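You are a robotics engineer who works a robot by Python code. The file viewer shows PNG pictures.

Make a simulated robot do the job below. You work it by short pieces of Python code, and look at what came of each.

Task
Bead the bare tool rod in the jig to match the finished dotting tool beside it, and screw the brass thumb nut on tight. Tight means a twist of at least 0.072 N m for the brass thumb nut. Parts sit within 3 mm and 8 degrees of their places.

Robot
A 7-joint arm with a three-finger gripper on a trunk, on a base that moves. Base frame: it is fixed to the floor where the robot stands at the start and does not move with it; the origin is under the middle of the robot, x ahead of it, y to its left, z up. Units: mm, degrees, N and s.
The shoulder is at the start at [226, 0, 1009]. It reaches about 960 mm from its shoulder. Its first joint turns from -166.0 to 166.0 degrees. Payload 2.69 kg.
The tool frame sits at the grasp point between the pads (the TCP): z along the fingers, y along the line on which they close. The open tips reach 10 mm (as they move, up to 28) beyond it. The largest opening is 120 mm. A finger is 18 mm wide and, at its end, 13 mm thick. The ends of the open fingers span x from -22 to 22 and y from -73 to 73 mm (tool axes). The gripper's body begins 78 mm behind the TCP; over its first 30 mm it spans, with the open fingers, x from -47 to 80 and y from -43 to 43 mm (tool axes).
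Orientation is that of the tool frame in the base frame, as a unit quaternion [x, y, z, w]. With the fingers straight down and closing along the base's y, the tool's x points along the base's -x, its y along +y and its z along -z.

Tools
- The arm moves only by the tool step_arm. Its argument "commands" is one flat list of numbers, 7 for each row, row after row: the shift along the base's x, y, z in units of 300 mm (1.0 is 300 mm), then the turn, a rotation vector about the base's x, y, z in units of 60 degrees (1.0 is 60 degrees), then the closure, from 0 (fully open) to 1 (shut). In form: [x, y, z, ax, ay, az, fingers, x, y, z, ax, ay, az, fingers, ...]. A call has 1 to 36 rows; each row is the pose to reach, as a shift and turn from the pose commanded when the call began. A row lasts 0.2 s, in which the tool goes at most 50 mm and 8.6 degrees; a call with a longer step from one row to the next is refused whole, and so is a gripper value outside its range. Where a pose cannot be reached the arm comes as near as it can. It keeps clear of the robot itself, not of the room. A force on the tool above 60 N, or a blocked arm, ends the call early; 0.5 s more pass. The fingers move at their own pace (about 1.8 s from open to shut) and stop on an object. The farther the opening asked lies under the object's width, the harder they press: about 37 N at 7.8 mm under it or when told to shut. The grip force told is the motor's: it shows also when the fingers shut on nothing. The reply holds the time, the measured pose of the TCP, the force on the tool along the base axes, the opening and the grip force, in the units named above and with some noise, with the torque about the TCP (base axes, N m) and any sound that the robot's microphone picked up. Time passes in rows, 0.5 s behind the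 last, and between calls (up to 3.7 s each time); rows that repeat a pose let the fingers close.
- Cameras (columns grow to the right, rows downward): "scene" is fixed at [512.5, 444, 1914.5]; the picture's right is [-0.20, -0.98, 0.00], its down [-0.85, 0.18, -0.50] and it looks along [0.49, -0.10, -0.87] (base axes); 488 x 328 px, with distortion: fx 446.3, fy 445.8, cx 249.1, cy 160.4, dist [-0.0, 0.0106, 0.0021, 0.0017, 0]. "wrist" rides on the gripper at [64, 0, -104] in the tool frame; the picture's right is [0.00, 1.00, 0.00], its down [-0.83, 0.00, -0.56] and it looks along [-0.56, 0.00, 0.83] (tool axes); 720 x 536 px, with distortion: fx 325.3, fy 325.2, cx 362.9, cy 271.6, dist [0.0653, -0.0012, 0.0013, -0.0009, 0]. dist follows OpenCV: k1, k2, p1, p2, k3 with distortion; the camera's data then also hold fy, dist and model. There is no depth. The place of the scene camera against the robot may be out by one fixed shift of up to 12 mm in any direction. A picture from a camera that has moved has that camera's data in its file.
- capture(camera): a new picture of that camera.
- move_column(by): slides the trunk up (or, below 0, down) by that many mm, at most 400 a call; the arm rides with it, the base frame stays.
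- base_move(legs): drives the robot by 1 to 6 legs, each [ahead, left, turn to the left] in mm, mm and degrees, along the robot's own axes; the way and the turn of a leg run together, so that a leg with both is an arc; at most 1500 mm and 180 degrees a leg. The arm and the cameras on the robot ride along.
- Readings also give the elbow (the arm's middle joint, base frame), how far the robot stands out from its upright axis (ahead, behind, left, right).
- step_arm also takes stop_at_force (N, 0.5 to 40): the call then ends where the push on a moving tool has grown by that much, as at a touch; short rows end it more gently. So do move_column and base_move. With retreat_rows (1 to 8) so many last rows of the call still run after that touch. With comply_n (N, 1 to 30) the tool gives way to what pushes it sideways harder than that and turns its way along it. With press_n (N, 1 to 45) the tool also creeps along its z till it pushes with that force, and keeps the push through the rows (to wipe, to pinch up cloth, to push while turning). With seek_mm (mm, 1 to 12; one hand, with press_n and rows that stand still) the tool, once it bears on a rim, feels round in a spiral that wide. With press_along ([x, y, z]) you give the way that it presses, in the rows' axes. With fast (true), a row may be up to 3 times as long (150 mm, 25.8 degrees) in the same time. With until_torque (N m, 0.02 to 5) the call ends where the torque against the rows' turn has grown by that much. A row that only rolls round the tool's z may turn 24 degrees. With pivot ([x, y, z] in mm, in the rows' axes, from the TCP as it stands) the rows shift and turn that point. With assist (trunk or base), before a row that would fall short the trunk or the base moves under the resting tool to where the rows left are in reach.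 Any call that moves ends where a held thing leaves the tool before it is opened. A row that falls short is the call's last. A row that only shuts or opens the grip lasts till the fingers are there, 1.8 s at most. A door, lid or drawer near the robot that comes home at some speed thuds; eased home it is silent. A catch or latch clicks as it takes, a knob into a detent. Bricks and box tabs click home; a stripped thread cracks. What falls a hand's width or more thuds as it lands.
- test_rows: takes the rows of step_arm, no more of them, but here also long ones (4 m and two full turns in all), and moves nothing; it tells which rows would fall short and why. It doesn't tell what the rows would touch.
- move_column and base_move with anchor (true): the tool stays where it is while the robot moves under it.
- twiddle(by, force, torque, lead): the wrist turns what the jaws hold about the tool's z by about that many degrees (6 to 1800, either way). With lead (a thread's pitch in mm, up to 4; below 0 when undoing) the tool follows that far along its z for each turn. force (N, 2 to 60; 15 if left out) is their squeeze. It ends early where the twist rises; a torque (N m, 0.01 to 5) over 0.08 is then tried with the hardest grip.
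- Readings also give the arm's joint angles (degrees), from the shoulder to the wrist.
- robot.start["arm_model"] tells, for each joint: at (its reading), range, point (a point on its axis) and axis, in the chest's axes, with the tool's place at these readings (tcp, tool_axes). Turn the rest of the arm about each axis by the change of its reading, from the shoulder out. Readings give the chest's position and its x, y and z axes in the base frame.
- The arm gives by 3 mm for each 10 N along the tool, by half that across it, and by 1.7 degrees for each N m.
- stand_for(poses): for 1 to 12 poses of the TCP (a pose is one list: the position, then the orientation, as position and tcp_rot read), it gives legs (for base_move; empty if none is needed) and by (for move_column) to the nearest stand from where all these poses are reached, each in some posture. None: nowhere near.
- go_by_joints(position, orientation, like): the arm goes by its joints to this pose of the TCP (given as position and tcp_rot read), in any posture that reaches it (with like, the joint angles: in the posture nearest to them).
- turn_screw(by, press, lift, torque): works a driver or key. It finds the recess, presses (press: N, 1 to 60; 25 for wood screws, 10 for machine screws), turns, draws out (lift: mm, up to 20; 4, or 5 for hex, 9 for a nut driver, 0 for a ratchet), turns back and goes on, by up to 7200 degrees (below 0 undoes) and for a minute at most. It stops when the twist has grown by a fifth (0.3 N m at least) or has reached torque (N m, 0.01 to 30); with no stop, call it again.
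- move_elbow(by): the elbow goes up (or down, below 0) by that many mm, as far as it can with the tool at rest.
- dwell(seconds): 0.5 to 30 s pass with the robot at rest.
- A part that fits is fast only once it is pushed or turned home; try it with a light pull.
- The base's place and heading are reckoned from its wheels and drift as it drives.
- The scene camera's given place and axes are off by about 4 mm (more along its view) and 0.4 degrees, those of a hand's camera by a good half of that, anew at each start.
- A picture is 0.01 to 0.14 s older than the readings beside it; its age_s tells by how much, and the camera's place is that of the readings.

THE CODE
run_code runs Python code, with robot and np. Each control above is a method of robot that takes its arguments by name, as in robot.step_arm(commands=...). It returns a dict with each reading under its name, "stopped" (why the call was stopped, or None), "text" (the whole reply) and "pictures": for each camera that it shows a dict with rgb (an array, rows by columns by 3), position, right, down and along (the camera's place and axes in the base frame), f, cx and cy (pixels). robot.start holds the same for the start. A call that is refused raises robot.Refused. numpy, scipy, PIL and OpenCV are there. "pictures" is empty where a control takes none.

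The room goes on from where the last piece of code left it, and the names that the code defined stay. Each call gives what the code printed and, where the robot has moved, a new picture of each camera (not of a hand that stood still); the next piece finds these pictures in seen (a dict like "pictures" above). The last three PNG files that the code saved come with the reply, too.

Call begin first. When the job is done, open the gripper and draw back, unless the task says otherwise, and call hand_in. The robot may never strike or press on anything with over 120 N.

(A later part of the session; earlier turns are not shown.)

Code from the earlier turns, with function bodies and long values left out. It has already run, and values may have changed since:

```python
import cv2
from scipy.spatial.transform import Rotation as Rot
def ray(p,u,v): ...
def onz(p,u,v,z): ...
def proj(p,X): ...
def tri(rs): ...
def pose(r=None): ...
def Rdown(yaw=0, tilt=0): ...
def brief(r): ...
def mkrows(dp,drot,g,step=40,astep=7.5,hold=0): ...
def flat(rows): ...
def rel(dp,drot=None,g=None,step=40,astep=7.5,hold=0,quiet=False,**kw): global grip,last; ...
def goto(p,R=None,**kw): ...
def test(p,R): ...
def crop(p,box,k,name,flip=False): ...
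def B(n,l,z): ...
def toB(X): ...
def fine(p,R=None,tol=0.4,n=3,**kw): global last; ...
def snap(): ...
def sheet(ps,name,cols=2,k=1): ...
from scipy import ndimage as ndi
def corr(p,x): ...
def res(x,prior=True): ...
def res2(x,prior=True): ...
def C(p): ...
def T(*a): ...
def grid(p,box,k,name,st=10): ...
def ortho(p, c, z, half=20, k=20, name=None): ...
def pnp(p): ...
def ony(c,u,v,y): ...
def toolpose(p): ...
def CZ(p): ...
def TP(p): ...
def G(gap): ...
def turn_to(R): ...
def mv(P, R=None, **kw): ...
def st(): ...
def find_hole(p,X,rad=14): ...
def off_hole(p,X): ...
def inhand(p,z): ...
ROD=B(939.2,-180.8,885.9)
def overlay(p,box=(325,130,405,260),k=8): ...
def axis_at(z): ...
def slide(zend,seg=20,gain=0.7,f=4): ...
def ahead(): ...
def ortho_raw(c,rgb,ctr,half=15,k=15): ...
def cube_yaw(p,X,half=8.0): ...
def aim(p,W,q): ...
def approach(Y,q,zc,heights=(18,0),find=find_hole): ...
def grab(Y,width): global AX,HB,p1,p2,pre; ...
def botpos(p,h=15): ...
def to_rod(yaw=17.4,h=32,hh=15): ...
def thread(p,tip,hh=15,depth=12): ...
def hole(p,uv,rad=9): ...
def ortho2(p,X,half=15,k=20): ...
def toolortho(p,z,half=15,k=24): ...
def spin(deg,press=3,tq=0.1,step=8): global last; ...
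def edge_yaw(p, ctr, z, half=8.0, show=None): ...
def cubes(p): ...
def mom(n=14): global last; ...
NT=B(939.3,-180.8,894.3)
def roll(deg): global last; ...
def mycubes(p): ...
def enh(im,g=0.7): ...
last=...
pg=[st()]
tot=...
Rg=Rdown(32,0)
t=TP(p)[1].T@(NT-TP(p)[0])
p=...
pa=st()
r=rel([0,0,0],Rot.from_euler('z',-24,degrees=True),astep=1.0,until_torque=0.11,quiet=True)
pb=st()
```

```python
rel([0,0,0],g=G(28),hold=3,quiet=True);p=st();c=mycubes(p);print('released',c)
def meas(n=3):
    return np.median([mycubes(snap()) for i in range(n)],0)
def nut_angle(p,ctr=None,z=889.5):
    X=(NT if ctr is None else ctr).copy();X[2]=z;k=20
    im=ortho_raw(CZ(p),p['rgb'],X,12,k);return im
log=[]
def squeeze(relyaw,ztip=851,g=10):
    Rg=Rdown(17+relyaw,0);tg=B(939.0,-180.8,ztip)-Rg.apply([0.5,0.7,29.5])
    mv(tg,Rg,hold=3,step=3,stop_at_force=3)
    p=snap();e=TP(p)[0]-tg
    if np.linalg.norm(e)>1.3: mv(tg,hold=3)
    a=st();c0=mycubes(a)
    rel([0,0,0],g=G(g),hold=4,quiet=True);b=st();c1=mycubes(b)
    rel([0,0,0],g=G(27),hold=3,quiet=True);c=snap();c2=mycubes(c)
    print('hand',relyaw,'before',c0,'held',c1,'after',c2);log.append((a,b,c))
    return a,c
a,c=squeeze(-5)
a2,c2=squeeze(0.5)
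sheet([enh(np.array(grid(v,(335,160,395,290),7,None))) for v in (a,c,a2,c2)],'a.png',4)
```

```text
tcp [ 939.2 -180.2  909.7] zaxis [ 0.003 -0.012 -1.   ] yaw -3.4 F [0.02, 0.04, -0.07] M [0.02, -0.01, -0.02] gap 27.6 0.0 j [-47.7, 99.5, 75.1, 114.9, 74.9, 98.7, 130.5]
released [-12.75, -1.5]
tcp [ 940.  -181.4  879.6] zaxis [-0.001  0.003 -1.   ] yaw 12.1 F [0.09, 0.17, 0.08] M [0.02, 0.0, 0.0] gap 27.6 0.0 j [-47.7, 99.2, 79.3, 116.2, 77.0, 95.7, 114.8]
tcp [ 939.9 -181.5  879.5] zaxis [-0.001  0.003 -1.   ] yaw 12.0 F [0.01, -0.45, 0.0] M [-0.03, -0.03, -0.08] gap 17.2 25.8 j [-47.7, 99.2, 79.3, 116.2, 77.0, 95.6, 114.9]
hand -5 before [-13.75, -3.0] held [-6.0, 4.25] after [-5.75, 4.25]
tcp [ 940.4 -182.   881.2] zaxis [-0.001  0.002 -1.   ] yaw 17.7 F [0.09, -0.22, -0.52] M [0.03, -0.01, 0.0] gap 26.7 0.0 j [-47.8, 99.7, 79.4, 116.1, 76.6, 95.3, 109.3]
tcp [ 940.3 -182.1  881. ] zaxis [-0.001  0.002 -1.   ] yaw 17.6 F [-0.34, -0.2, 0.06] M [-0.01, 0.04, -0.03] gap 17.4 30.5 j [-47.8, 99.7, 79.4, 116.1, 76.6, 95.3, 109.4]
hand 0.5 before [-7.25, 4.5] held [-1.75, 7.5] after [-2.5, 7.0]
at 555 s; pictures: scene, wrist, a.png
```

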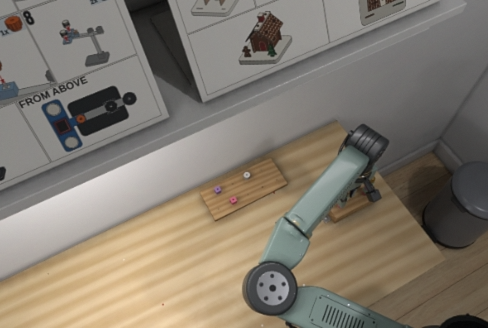

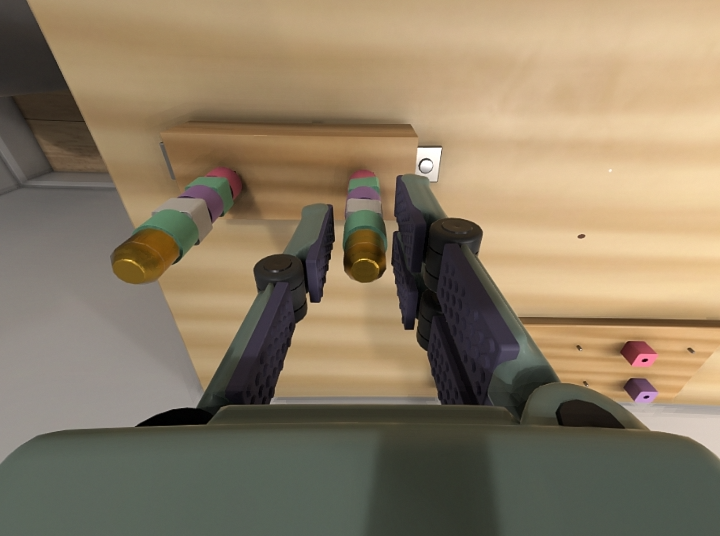

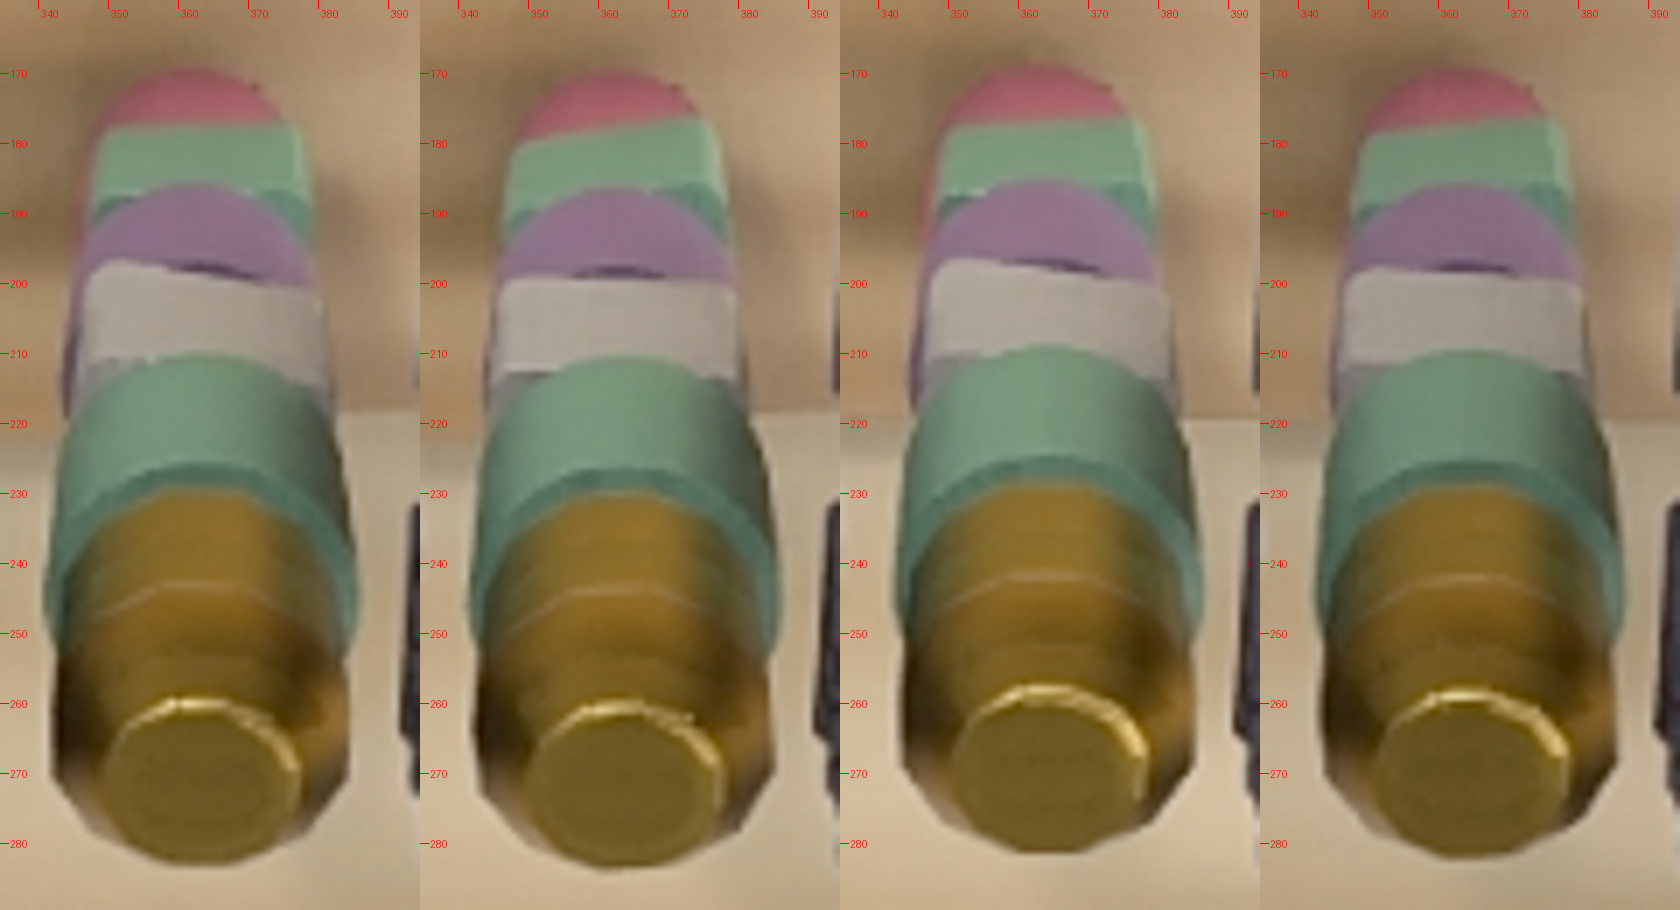

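```python
a3,c3=squeeze(6)
a4,c4=squeeze(3.5,ztip=822)
sheet([enh(np.array(grid(v,(335,160,395,290),7,None))) for v in (a3,c3)],'a.png',2)
sheet([enh(np.array(grid(v,(325,180,405,350),6,None))) for v in (a4,log[-1][1],c4)],'b.png',3)
```

```text
tcp [ 939.1 -180.3  880.2] zaxis [ 0.003  0.001 -1.   ] yaw 22.6 F [0.17, -0.35, 0.06] M [0.01, 0.0, 0.01] gap 27.1 0.1 j [-48.3, 100.1, 79.6, 116.5, 76.4, 94.7, 104.5]
tcp [ 938.9 -181.6  880.6] zaxis [ 0.004 -0.002 -1.   ] yaw 22.9 F [0.11, -0.52, 0.2] M [-0.01, 0.03, -0.03] gap 17.3 32.1 j [-48.2, 100.0, 79.6, 116.4, 76.5, 94.6, 104.3]
hand 6 before [-2.0, 8.75] held [3.5, 11.0] after [3.0, 11.5]
tcp [ 940.3 -181.1  851. ] zaxis [ 0.001 -0.002 -1.   ] yaw 20.9 F [-0.42, 0.08, 0.02] M [0.02, 0.0, 0.03] gap 27.0 0.1 j [-48.2, 97.9, 82.7, 117.5, 79.7, 92.7, 105.9]
tcp [ 940.5 -181.2  851.1] zaxis [ 0.004  0.001 -1.   ] yaw 20.7 F [-0.09, 0.57, -0.05] M [-0.01, -0.05, -0.02] gap 17.4 32.5 j [-48.2, 97.9, 82.8, 117.5, 79.8, 92.7, 105.9]
hand 3.5 before [2.5, 10.25] held [-1.75, 6.0] after [-1.5, 5.0]
at 566 s; pictures: scene, wrist, a.png, b.png
```

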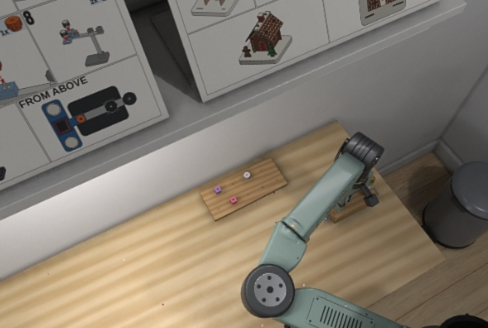

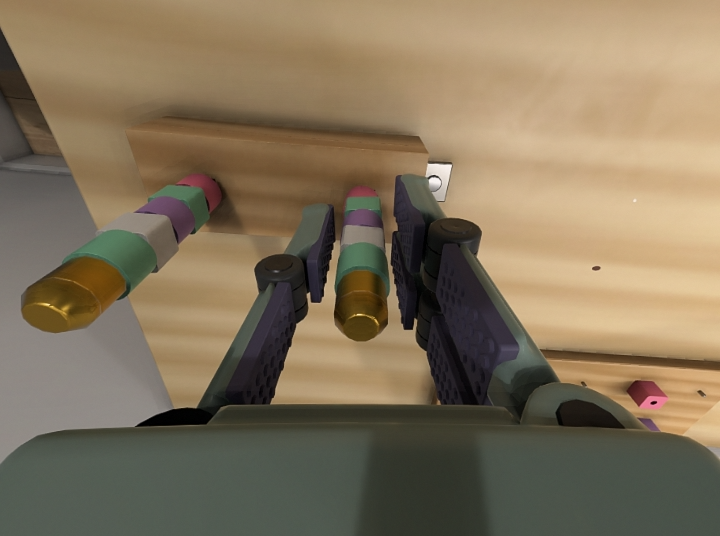

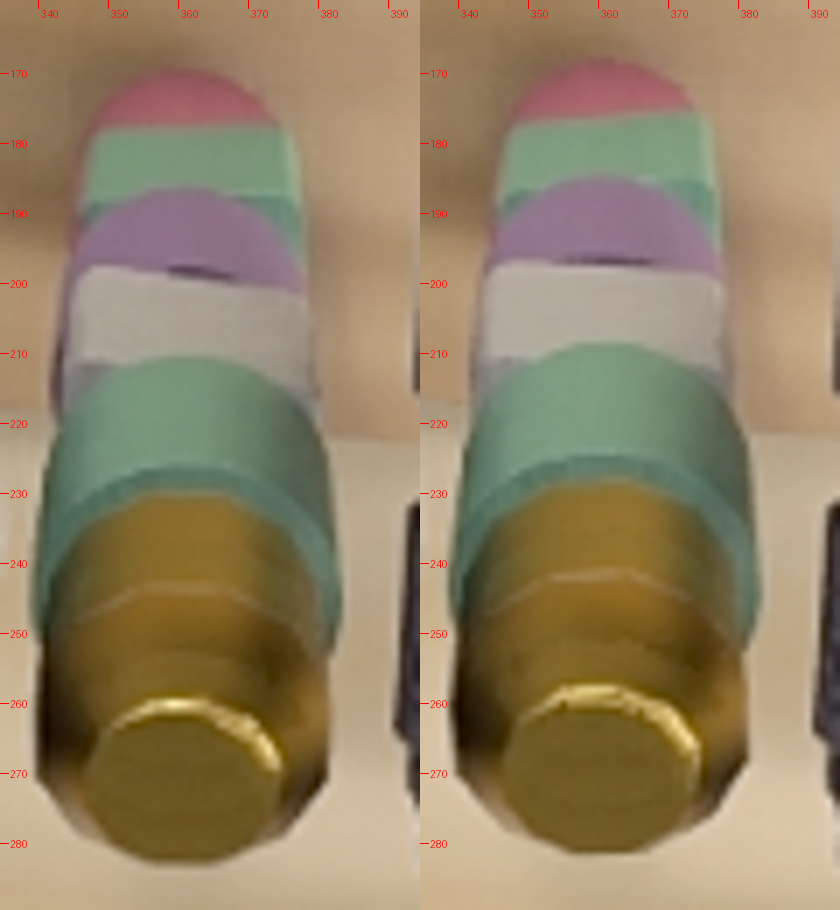

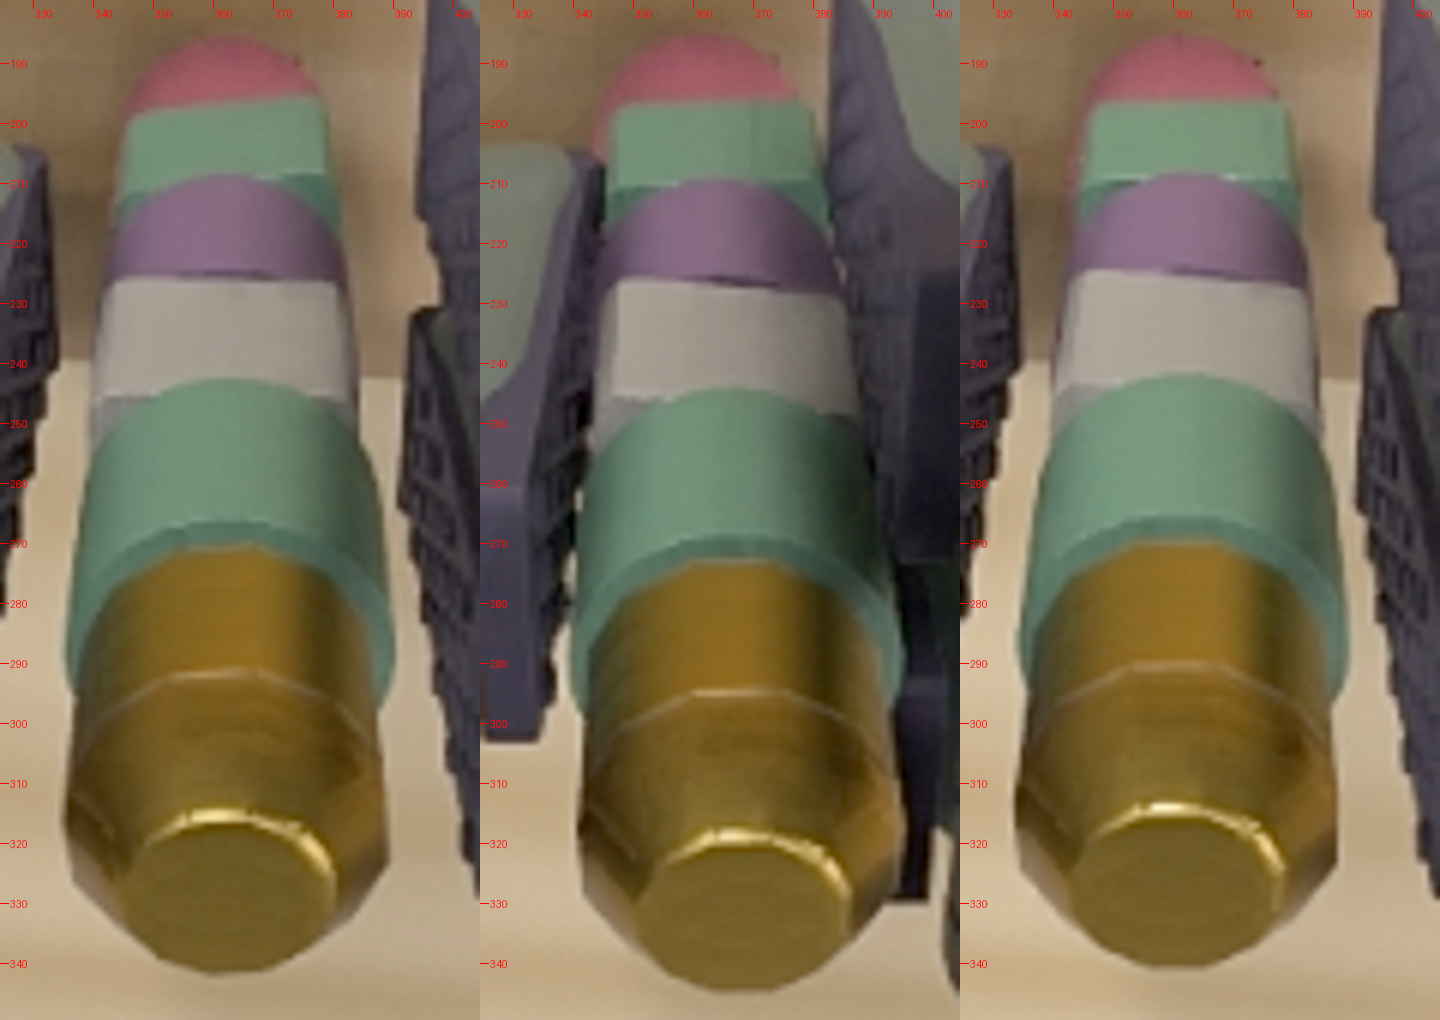

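```python
def at_nut(yaw,zt=14.7):
    Rg=Rdown(yaw,0);tg=NT-Rg.apply([0.5,0.7,zt])
    P=TP(snap())[0]
    if P[2]<tg[2]-5: rel([0,0,tg[2]-P[2]],step=8,hold=1,quiet=True)
    mv(tg,Rg,hold=3)
    for i in range(2):
        p=snap();e=TP(p)[0]-tg
        if np.linalg.norm(e)<1.1: break
        mv(tg,Rg,hold=3)
    p=st();print('nut in hand',(TP(p)[1].T@(NT-TP(p)[0])).round(1));return p
def cubes_any(p):
    # cube angles from the side that faces the camera
    P,R=TP(p);yaw=np.degrees(np.arctan2(R[1,1],R[0,1]))-90-17
    side=int(np.round(yaw/90));out=[]
    for z in (846.7,816.9):
        k=20;X=ROD.copy();X[2]=z
        im=np.ascontiguousarray(np.rot90(ortho_raw(CZ(p),p['rgb'],X,15,k),-side)).astype(np.float32)
        g=cv2.GaussianBlur(im,(0,0),3);gx=cv2.Sobel(g,-1,1,0);gy=cv2.Sobel(g,-1,0,1);best=[]
        for a in np.arange(-25,25,0.5):
            th=np.radians(a+180);nx,ny=-np.sin(th),-np.cos(th);tx,ty=ny,-nx
            for h in np.arange(6.5,9.6,0.1):
                t=np.linspace(-5.5,5.5,23);xs=15*k-.5+(h*nx+t*tx)*k;ys=15*k-.5+(h*ny+t*ty)*k
                v=np.stack([ndi.map_coordinates(gx[...,c],[ys,xs],order=1)*nx+ndi.map_coordinates(gy[...,c],[ys,xs],order=1)*ny for c in range(3)],1)
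                best.append((np.sqrt(np.linalg.norm(v,axis=1)).mean(),a))
        out.append(float(max(best)[1]))
    return out
p=at_nut(-5);print(cubes_any(p))
rel([0,0,0],g=1.0,hold=3,quiet=True)
for d in (15,15,80):
    r=rel([0,0,0],Rot.from_euler('z',d,degrees=True),astep=3 if d<20 else 7,quiet=True,until_torque=0.25)
    p=snap();print(d,r['moment'],r['force'],r['stopped'],cubes_any(p))
    if r['stopped']: break
rel([0,0,0],g=G(27),hold=3,quiet=True);p=st();print(cubes_any(p))
grid(p,(325,140,405,255),8,'a.png')
```

```text
tcp [ 939.3 -181.9  908.1] zaxis [-0.005  0.003 -1.   ] yaw -4.9 F [0.02, 0.05, 0.19] M [0.01, -0.04, 0.01] gap 26.3 0.1 j [-47.3, 100.6, 76.1, 114.6, 74.2, 98.2, 132.0]
nut in hand [ 0.3  1.  13.8]
[-1.0, 6.0]
15 [0.0, -0.03, -0.1] [1.1, 0.5, 2.4] None [7.0, 12.5]
15 [0.04, 0.03, -0.05] [-0.9, 0.9, 4.1] None [8.5, 14.0]
80 [0.0, 0.1, -0.04] [-0.7, -0.4, 3.3] None [12.0, 14.5]
tcp [ 941.5 -182.7  906.6] zaxis [ 0.003 -0.005 -1.   ] yaw -255.0 F [-0.22, -0.06, 0.53] M [0.03, -0.02, 0.0] gap 27.5 0.1 j [-49.4, 108.9, 81.0, 114.9, 69.1, 89.5, 24.9]
[11.5, 13.0]
at 579 s; pictures: scene, wrist, a.png
```

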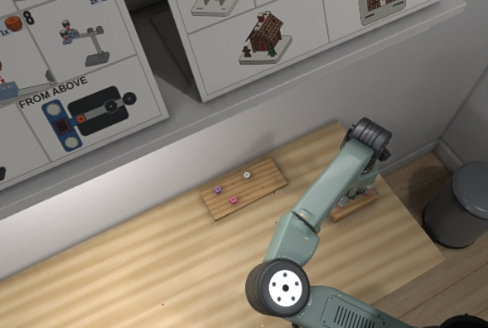

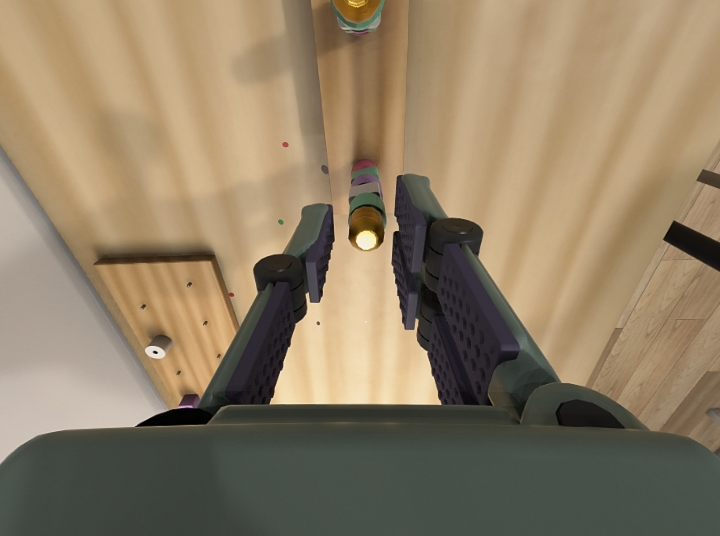

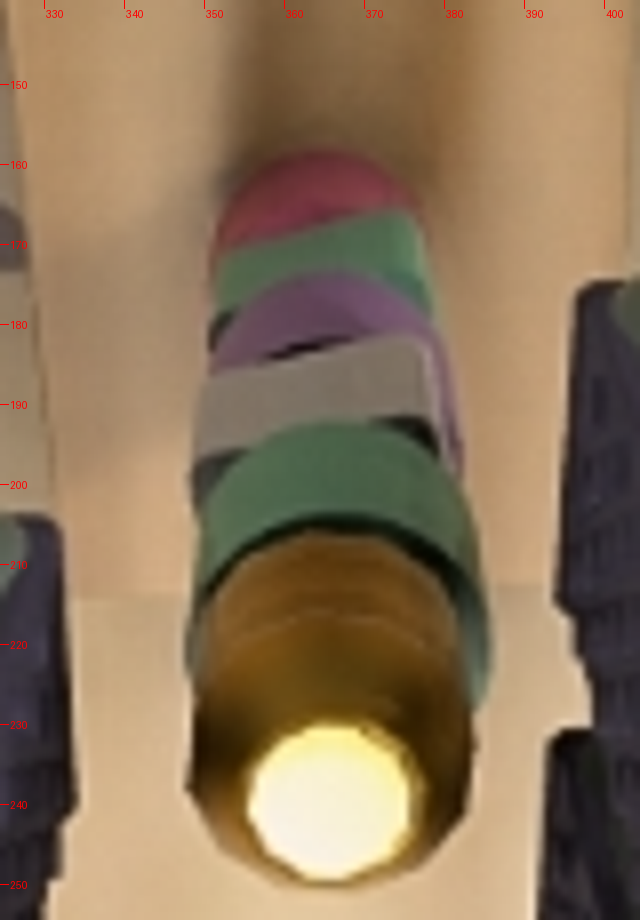

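```python
mycubes=cubes_any
mv(NT-Rdown(24,0).apply([0.5,0.7,14.7]),Rdown(24,0),hold=2);print(mycubes(snap()))
a5,c5=squeeze(7,ztip=822,g=12)
a6,c6=squeeze(18.5,ztip=851,g=12)
sheet([enh(np.array(grid(v,(335,160,395,290),7,None))) for v in (a6,c6)],'a.png',2)
```

```text
[10.5, 9.5]
tcp [ 940.3 -181.8  850.7] zaxis [-0.001 -0.001 -1.   ] yaw 24.0 F [-0.03, -0.03, -0.13] M [-0.02, -0.02, 0.0] gap 27.5 0.1 j [-47.8, 96.0, 81.7, 117.4, 80.8, 94.5, 102.3]
tcp [ 940.4 -181.5  850.9] zaxis [-0.001  0.    -1.   ] yaw 24.0 F [-0.01, 0.17, -0.04] M [-0.01, 0.0, 0.01] gap 17.4 21.2 j [-47.8, 96.1, 81.7, 117.4, 80.8, 94.6, 102.4]
hand 7 before [11.0, 13.0] held [9.5, 9.5] after [7.5, 9.5]
tcp [ 939.7 -180.   880.2] zaxis [-0.005 -0.002 -1.   ] yaw 35.4 F [0.08, 0.3, -0.03] M [-0.01, -0.02, 0.0] gap 26.8 0.0 j [-48.0, 99.0, 78.9, 116.1, 76.8, 95.9, 91.6]
tcp [ 940.8 -180.   880.9] zaxis [-0.003 -0.001 -1.   ] yaw 35.4 F [-0.07, -0.65, 0.03] M [-0.07, -0.02, -0.06] gap 17.4 19.8 j [-47.9, 98.9, 78.9, 116.1, 76.8, 95.9, 91.8]
hand 18.5 before [7.5, 9.5] held [15.5, 17.5] after [14.5, 16.5]
at 596 s; pictures: scene, wrist, a.png
```

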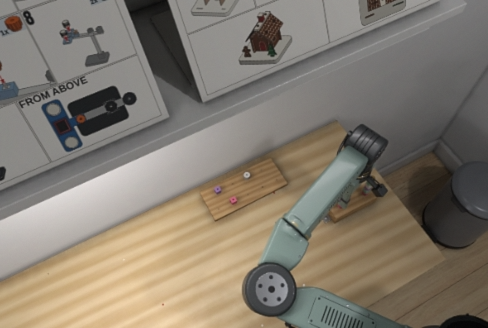

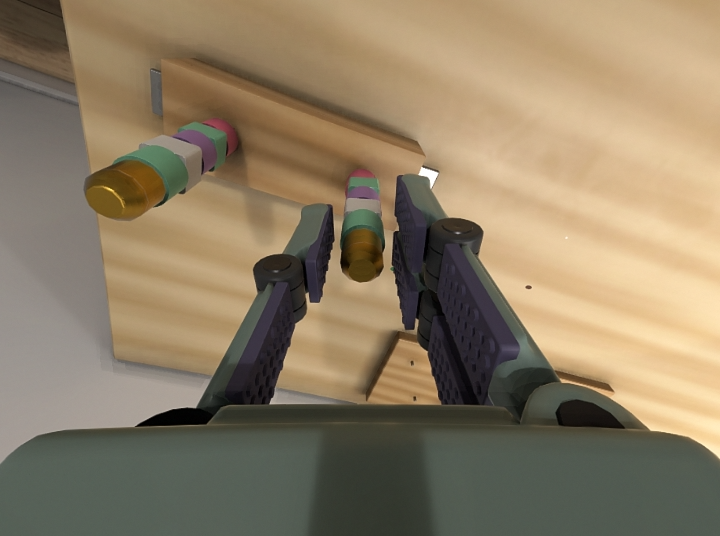

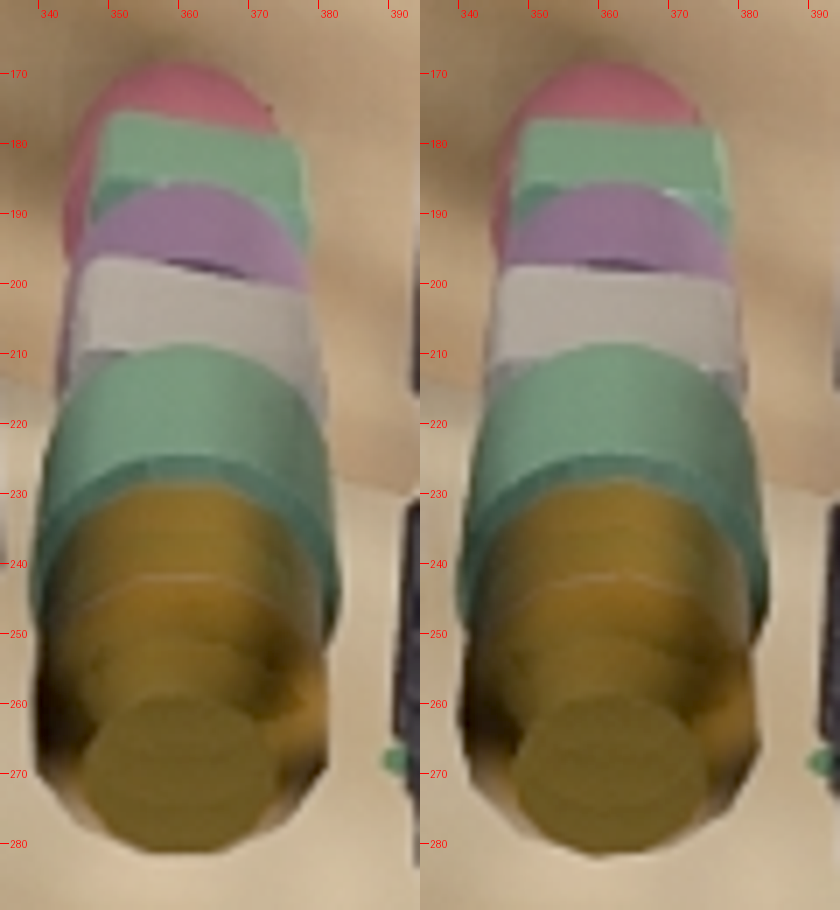

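```python
p=at_nut(17)
rel([0,0,0],g=G(8),hold=3,quiet=True)
for i in range(3):
    r=rel([0,0,0.18],Rot.from_euler('z',90,degrees=True),astep=8,quiet=True,until_torque=0.25)
    m0=r['moment'];s_=r['stopped'];m=mom(3);p=snap();print(m0,m[0],m[2],s_,cubes_any(p),last['joint angles'][6],last['finger_gap'])
    if s_: break
rel([0,0,0],g=G(27),hold=3,quiet=True);p=st();print(cubes_any(p))
grid(p,(325,140,405,255),8,'a.png')
```

```text
tcp [ 940.6 -181.4  909.1] zaxis [-0.003 -0.    -1.   ] yaw 17.0 F [0.08, 0.0, -0.21] M [-0.01, 0.01, 0.02] gap 27.4 0.0 j [-47.8, 102.2, 76.4, 114.3, 73.1, 97.1, 110.7]
nut in hand [ 1.3  0.6 14.8]
[-0.01, 0.0, -0.03] [ 0.02   0.013 -0.023] [-0.4  0.1  0.1] None [19.0, 17.0] 23.7 15.3
[0.04, 0.06, -0.02] [0.013 0.067 0.003] [-0.6  0.2  0.1] None [20.0, 16.0] -66.5 15.3
[0.02, 0.16, 0.0] [ 0.01   0.06  -0.013] [-0.9 -0.1  0.1] None [21.5, 17.5] -156.7 15.3
tcp [ 939.7 -181.5  910.2] zaxis [-0.001  0.001 -1.   ] yaw -73.1 F [0.13, 0.03, 0.21] M [0.01, 0.03, -0.03] gap 27.0 0.0 j [-49.4, 110.4, 81.5, 114.6, 68.1, 89.0, -156.7]
[21.0, 17.0]
at 616 s; pictures: scene, wrist, a.png
```

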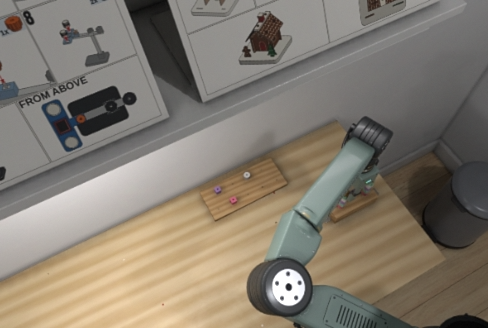

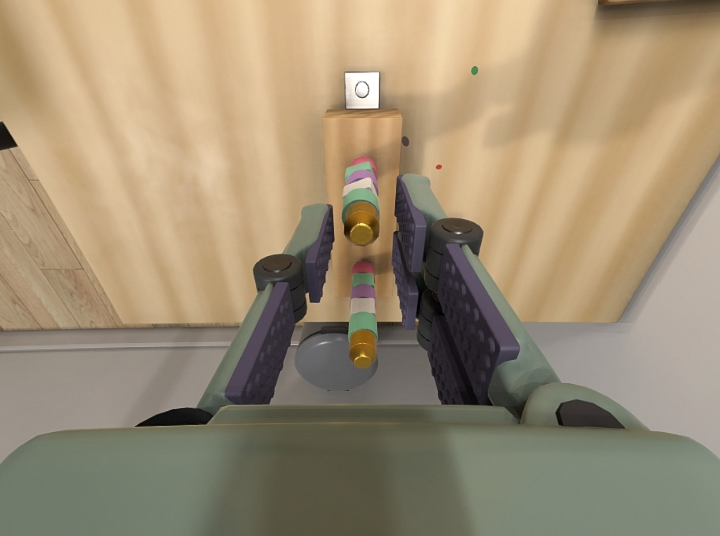

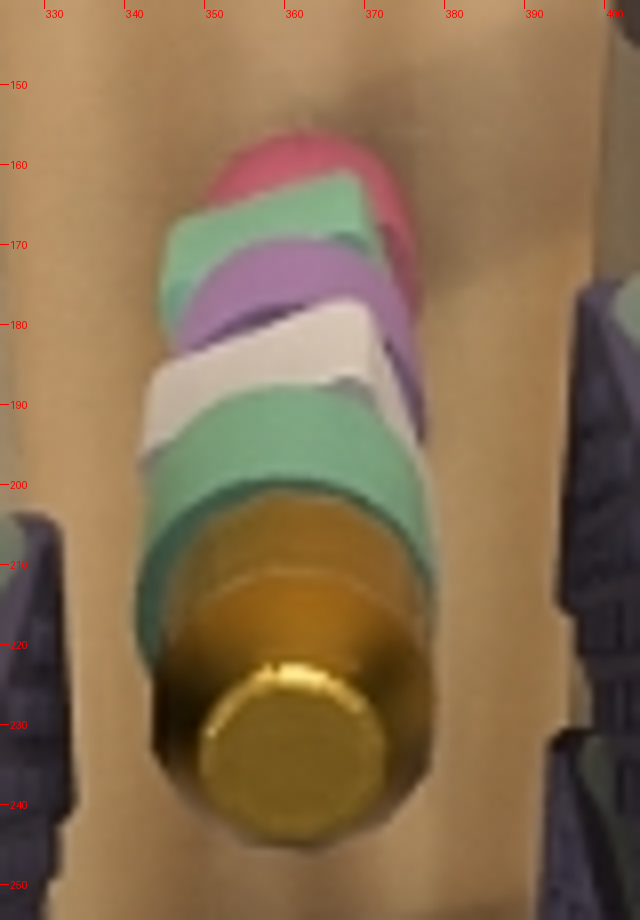

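```python
rel([0,0,25],step=8,hold=0,quiet=True)
mv(NT+[0,0,40],Rdown(160,0),hold=0)
mv(NT+[0,0,40],Rdown(24,0),hold=2)
mv(NT+[0,0,15],Rdown(24,0),hold=2,step=5,stop_at_force=4)
a5,c5=squeeze(6.5,ztip=822,g=13)
a6,c6=squeeze(19.5,ztip=851,g=13)
sheet([enh(np.array(grid(v,(335,160,395,290),7,None))) for v in (a6,c6)],'a.png',2)
```

```text
tcp [ 939.4 -182.   851.8] zaxis [ 0.    -0.001 -1.   ] yaw 23.8 F [-0.07, -0.08, 0.02] M [-0.03, -0.02, 0.01] gap 27.0 0.1 j [-48.0, 97.0, 82.3, 117.5, 80.1, 93.5, 102.8]
tcp [ 939.4 -181.9  851.9] zaxis [ 0. -0. -1.] yaw 23.8 F [-0.13, 0.26, 0.19] M [0.01, -0.01, -0.01] gap 17.2 17.1 j [-48.1, 97.1, 82.3, 117.5, 80.1, 93.5, 102.8]
hand 6.5 before [21.0, 16.5] held [14.0, 7.5] after [14.0, 8.5]
tcp [ 939.5 -182.1  880.4] zaxis [ 0.001 -0.001 -1.   ] yaw 36.4 F [-0.22, -0.26, 0.22] M [0.0, 0.0, -0.04] gap 26.3 0.1 j [-48.0, 100.0, 79.8, 116.3, 76.5, 94.6, 90.6]
tcp [ 939.4 -182.1  880.3] zaxis [ 0.001 -0.001 -1.   ] yaw 36.4 F [-0.38, 0.08, -0.01] M [0.02, -0.01, 0.0] gap 17.1 14.3 j [-48.0, 100.0, 79.8, 116.3, 76.5, 94.6, 90.6]
hand 19.5 before [14.0, 9.5] held [18.0, 13.5] after [18.0, 13.5]
at 640 s; pictures: scene, wrist, a.png
```

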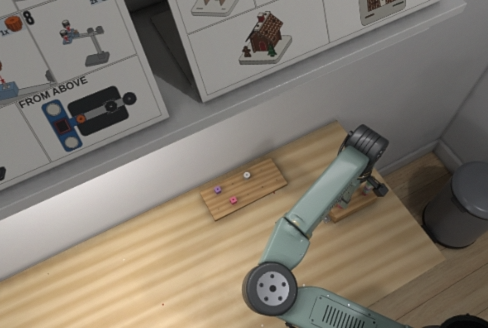

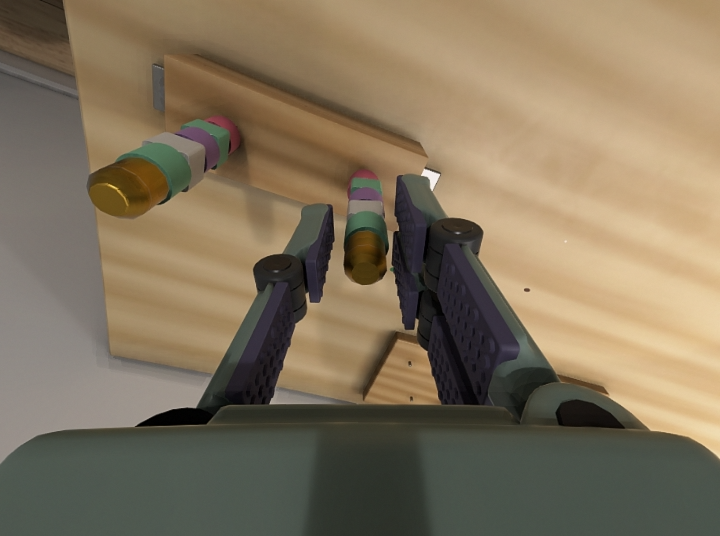

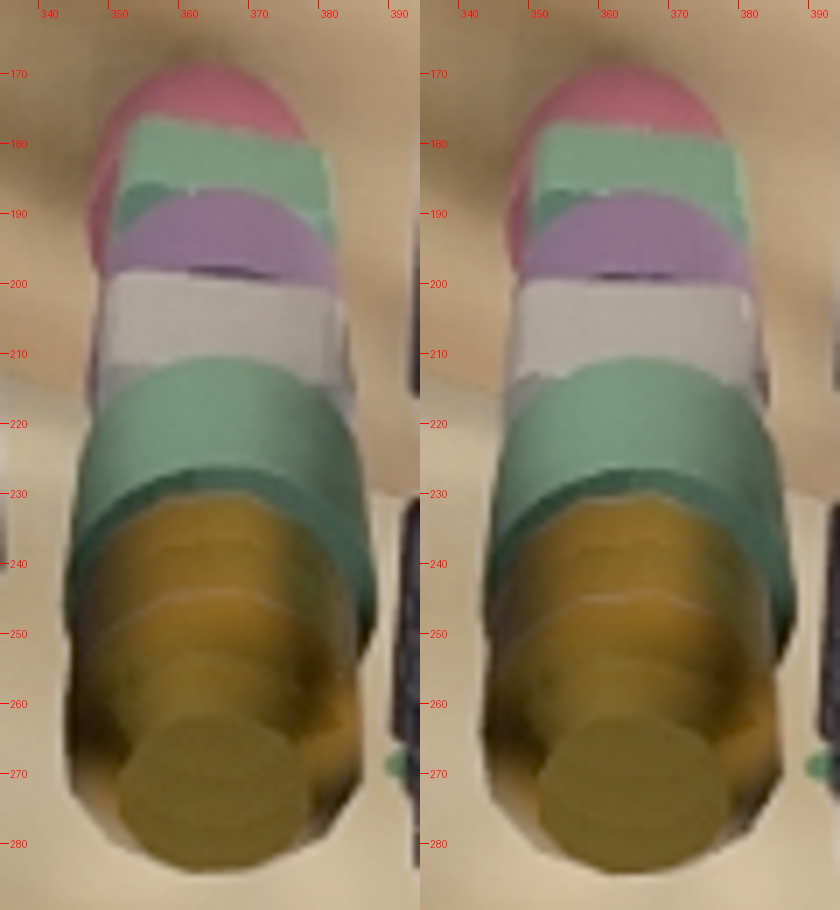

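```python
p=at_nut(20)
rel([0,0,0],g=G(9),hold=3,quiet=True);print('grip',meas(2))
for d in (15,-10,-10,-10,10,10,10,-30):
    r=rel([0,0,0],Rot.from_euler('z',d,degrees=True),astep=5,quiet=True,hold=1)
    print(d,r['moment'],r['force'],meas(2))
rel([0,0,0],g=G(27),hold=3,quiet=True);print('released',meas(2))
```

```text
tcp [ 939.  -181.2  908.7] zaxis [-0.007  0.003 -1.   ] yaw 19.7 F [0.24, -0.1, -0.09] M [0.01, -0.02, 0.01] gap 27.2 0.1 j [-47.4, 100.3, 75.9, 114.5, 74.3, 98.6, 107.5]
nut in hand [-0.4  0.3 14.4]
grip [18.  12.5]
15 [0.04, 0.0, -0.03] [-0.1, 0.2, 0.1] [18.  14.5]
-10 [-0.01, -0.02, 0.01] [-0.2, -0.5, 0.1] [12.5  7. ]
-10 [-0.04, -0.02, 0.03] [0.5, -0.3, 0.1] [12.  7.]
-10 [-0.02, -0.05, 0.02] [0.8, -0.3, 0.6] [11.5   6.75]
10 [0.04, -0.04, -0.06] [0.0, -0.3, -0.1] [18.   13.75]
10 [0.0, 0.02, -0.02] [-0.5, 0.0, 0.7] [19.5 13.5]
10 [0.05, 0.03, 0.0] [-0.7, -0.1, 0.1] [18.5  14.25]
-30 [-0.05, 0.01, 0.01] [0.4, -1.2, -0.9] [12.  7.]
released [12.   7.5]
at 652 s; pictures: scene, wrist
```

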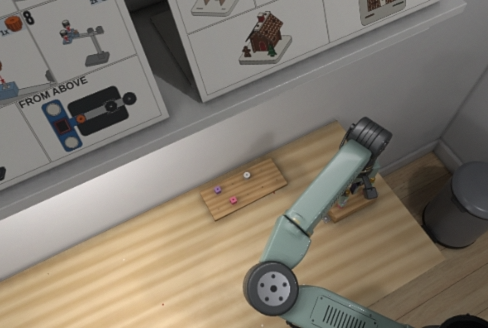

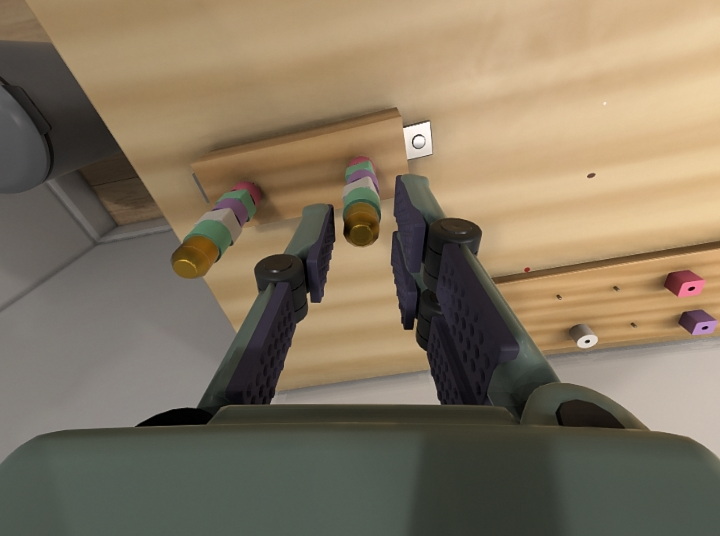

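```python
a5,c5=squeeze(-0.5,ztip=822,g=13)
a6,c6=squeeze(12,ztip=851,g=13)
a7,c7=squeeze(18,ztip=851,g=13)
print(meas(3))
sheet([enh(np.array(grid(v,(335,160,395,290),7,None))) for v in (a6,c6,c7)],'a.png',3)
```

```text
tcp [ 938.8 -181.7  851.6] zaxis [-0.002  0.005 -1.   ] yaw 16.4 F [0.08, 0.15, 0.1] M [0.0, 0.02, -0.01] gap 26.3 0.1 j [-47.9, 97.7, 82.7, 117.4, 79.8, 93.2, 110.0]
tcp [ 938.8 -181.7  851.6] zaxis [-0.003  0.005 -1.   ] yaw 16.5 F [0.09, 0.23, 0.11] M [0.01, 0.03, 0.05] gap 17.4 16.8 j [-47.9, 97.7, 82.7, 117.4, 79.8, 93.2, 110.0]
hand -0.5 before [12.0, 8.0] held [9.5, 3.5] after [10.0, 5.5]
tcp [ 940.1 -181.6  879.7] zaxis [ 0.007  0.    -1.   ] yaw 28.7 F [-0.01, 0.21, 0.01] M [-0.01, -0.02, 0.0] gap 26.6 0.0 j [-48.3, 100.4, 80.1, 116.7, 76.5, 94.0, 98.3]
tcp [ 940.2 -181.7  879.6] zaxis [ 0.007  0.    -1.   ] yaw 28.7 F [0.08, 0.14, 0.04] M [0.0, 0.01, 0.0] gap 17.3 13.8 j [-48.3, 100.4, 80.1, 116.7, 76.5, 93.9, 98.3]
hand 12 before [10.0, 5.0] held [12.0, 6.5] after [11.0, 6.5]
tcp [ 939.9 -180.7  880.5] zaxis [-0.005  0.001 -1.   ] yaw 35.3 F [-0.13, -0.2, 0.19] M [0.01, 0.03, -0.01] gap 27.1 0.1 j [-48.2, 101.0, 80.5, 116.0, 75.7, 93.7, 92.3]
tcp [ 939.9 -180.7  880.5] zaxis [-0.005  0.001 -1.   ] yaw 35.3 F [0.14, -0.03, -0.07] M [0.02, 0.02, -0.01] gap 17.6 17.6 j [-48.2, 100.9, 80.5, 116.1, 75.7, 93.7, 92.3]
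hand 18 before [10.5, 5.5] held [16.5, 9.5] after [17.0, 9.0]
[17.   9.5]
at 670 s; pictures: scene, wrist, a.png
```

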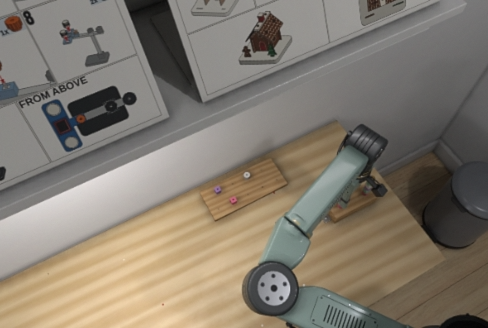

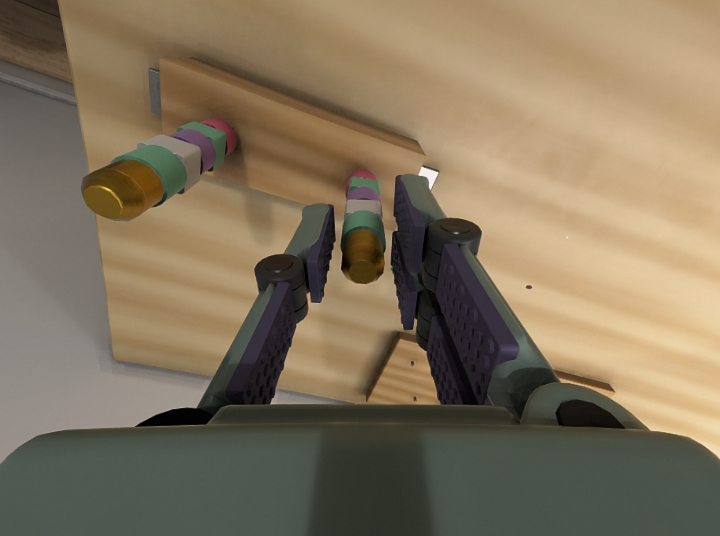

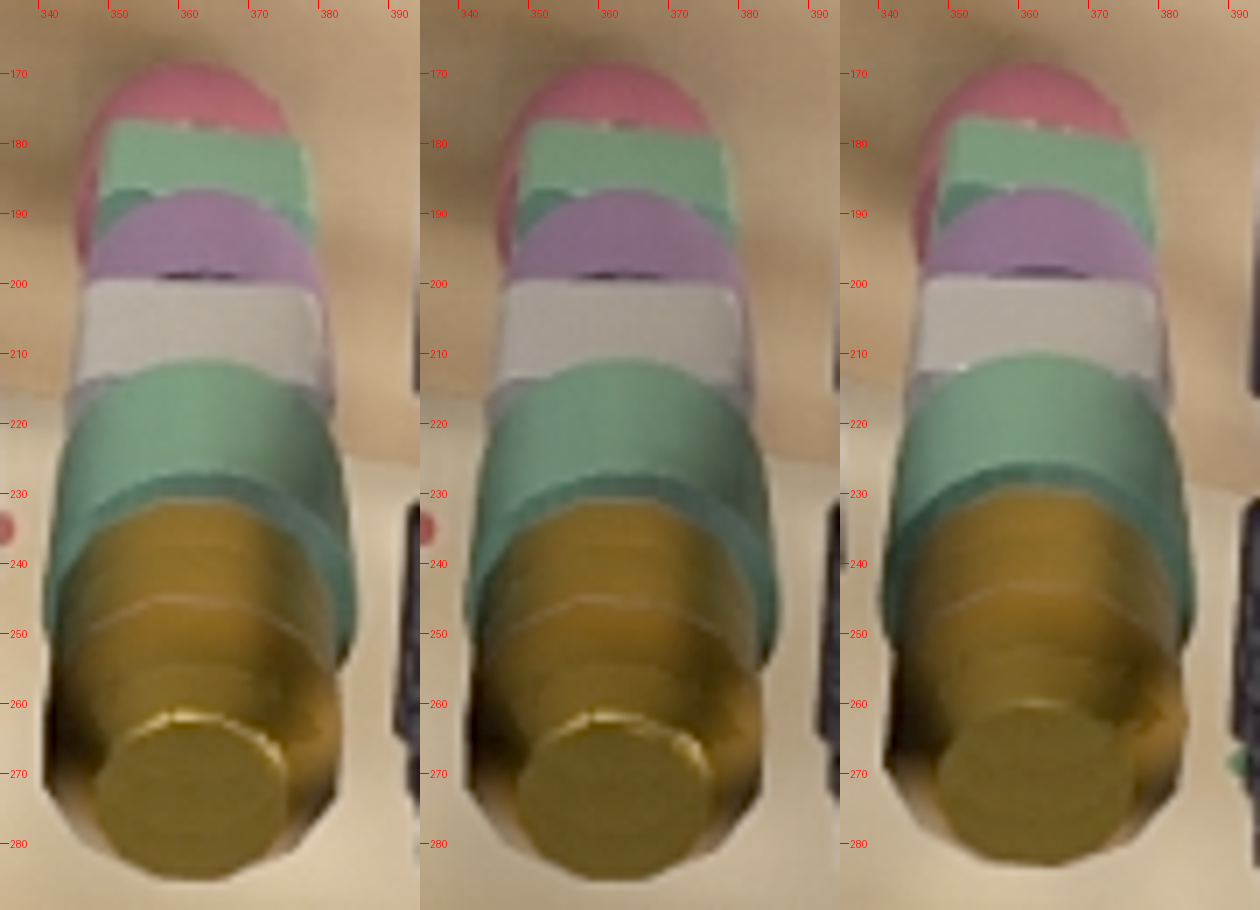

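```python
Rg=Rdown(17+12,0);tg=B(939.0,-180.8,822)-Rg.apply([0.5,0.7,29.5])
mv(tg,Rg,hold=3,step=3,stop_at_force=3)
if np.linalg.norm(TP(snap())[0]-tg)>1.3: mv(tg,hold=3)
rel([0,0,0],g=G(13),hold=4,quiet=True);st();print(meas(2))
for i in range(8):
    r=rel([0,0,0],Rot.from_euler('z',-2.5,degrees=True),astep=1.5,quiet=True,hold=1,until_torque=0.15)
    c=meas(2);print(i,r['moment'],r['stopped'],c)
    if c[1]<1.2 or r['stopped']: break
rel([0,0,0],g=G(27),hold=3,quiet=True);p=st();print('released',meas(3))
sheet([enh(np.array(grid(p,(325,180,405,350),6,None)))],'a.png',1)
```

```text
tcp [ 940.1 -181.5  851.5] zaxis [-0.001 -0.002 -1.   ] yaw 29.1 F [-0.32, 0.05, 0.23] M [-0.02, -0.02, 0.01] gap 17.1 14.8 j [-48.2, 98.6, 83.3, 117.4, 79.3, 92.0, 97.9]
[17.    8.25]
0 [-0.02, 0.08, 0.0] None [14.25  5.5 ]
1 [0.07, 0.14, 0.01] None [12.   4.5]
2 [0.02, 0.01, 0.06] None [9.5  3.75]
3 [0.0, -0.01, 0.05] None [7. 1.]
tcp [ 940.2 -182.2  852.4] zaxis [-0.001 -0.002 -1.   ] yaw 19.2 F [0.02, 0.14, -0.1] M [0.0, 0.0, 0.0] gap 27.2 0.0 j [-48.1, 97.9, 82.9, 117.4, 79.6, 92.6, 107.6]
released [8.5 4.5]
at 679 s; pictures: scene, wrist, a.png
```

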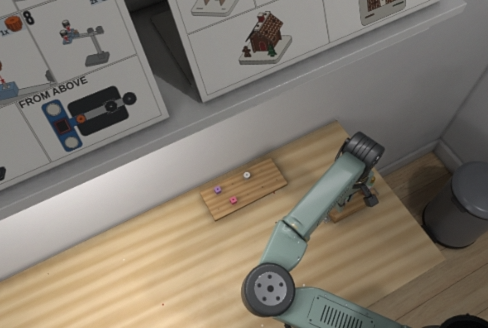

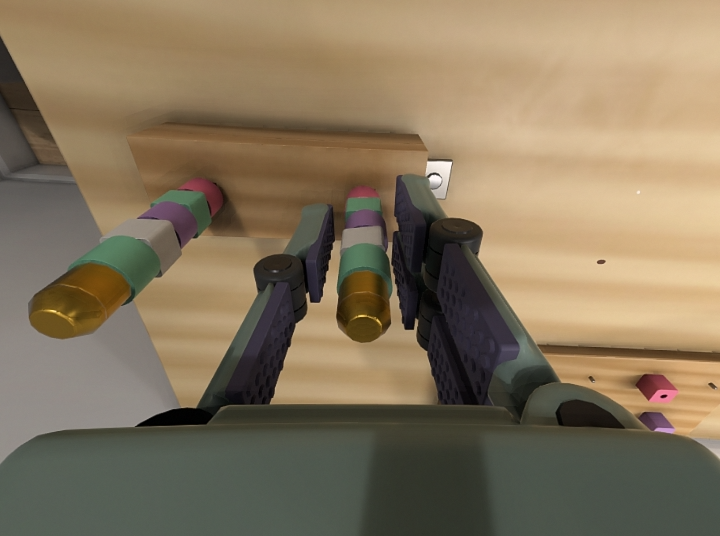

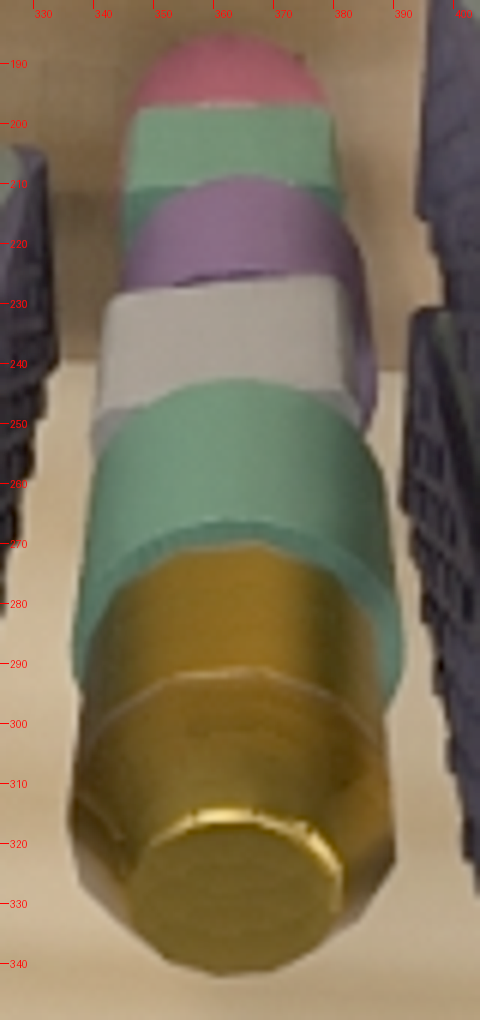

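```python
NT=B(939.3,-180.8,895.0)
p=at_nut(107,15.0);print(meas(2))
last=robot.twiddle(by=600,force=15,torque=0.11,lead=0.7);print(last['text'])
p=st();print(meas(2));grid(p,(325,140,405,255),8,'a.png')
```

```text
tcp [ 939.9 -181.2  910.5] zaxis [-0.003  0.002 -1.   ] yaw -253.2 F [-0.1, -0.32, -0.04] M [-0.03, -0.03, 0.0] gap 27.2 0.0 j [-49.4, 109.8, 81.3, 114.6, 68.3, 89.4, 23.4]
nut in hand [-0.3  0.5 15.5]
[9.5 4. ]
clock: 717.8
position: [949.9, 102.0, 909.6]
tcp_rot: [0.948, -0.318, 0.0, -0.001]
force: [-0.1, -0.3, -0.3]
mean force: [0.04, 0.24, -0.09]
moment: [-0.02, 0.01, 0.01]
finger_gap: 23.4
gripper_force: 0.0
joint angles: [-50.0, 113.3, 83.4, 115.0, 66.3, 86.0, -11.7]
elbow: [687.7, 351.6, 1154.2]
trunk travel left (down, up): [-587.0, 26.0]
robot x, y, heading: [311.4, -7.5, 16.9]
stands out: [705.0, 306.0, 306.0, 306.0]
chest position: [431.5, 33.3, 1010.1]
chest axes: [[0.9572, 0.2894, 0.0], [-0.2894, 0.9572, 0.0], [0.0, 0.0, 1.0]]
fingers rolled: 344.0
strokes: 5
stopped: the twist at the wrist rose to the torque asked for
tcp [ 939.7 -180.7  909.5] zaxis [ 0.003  0.003 -1.   ] yaw -216.9 F [0.04, 0.24, -0.09] M [-0.02, 0.01, 0.01] gap 23.4 0.0 j [-50.0, 113.3, 83.4, 115.0, 66.3, 86.0, -11.7]
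[3. 1.]
at 718 s; pictures: scene, wrist, a.png
```

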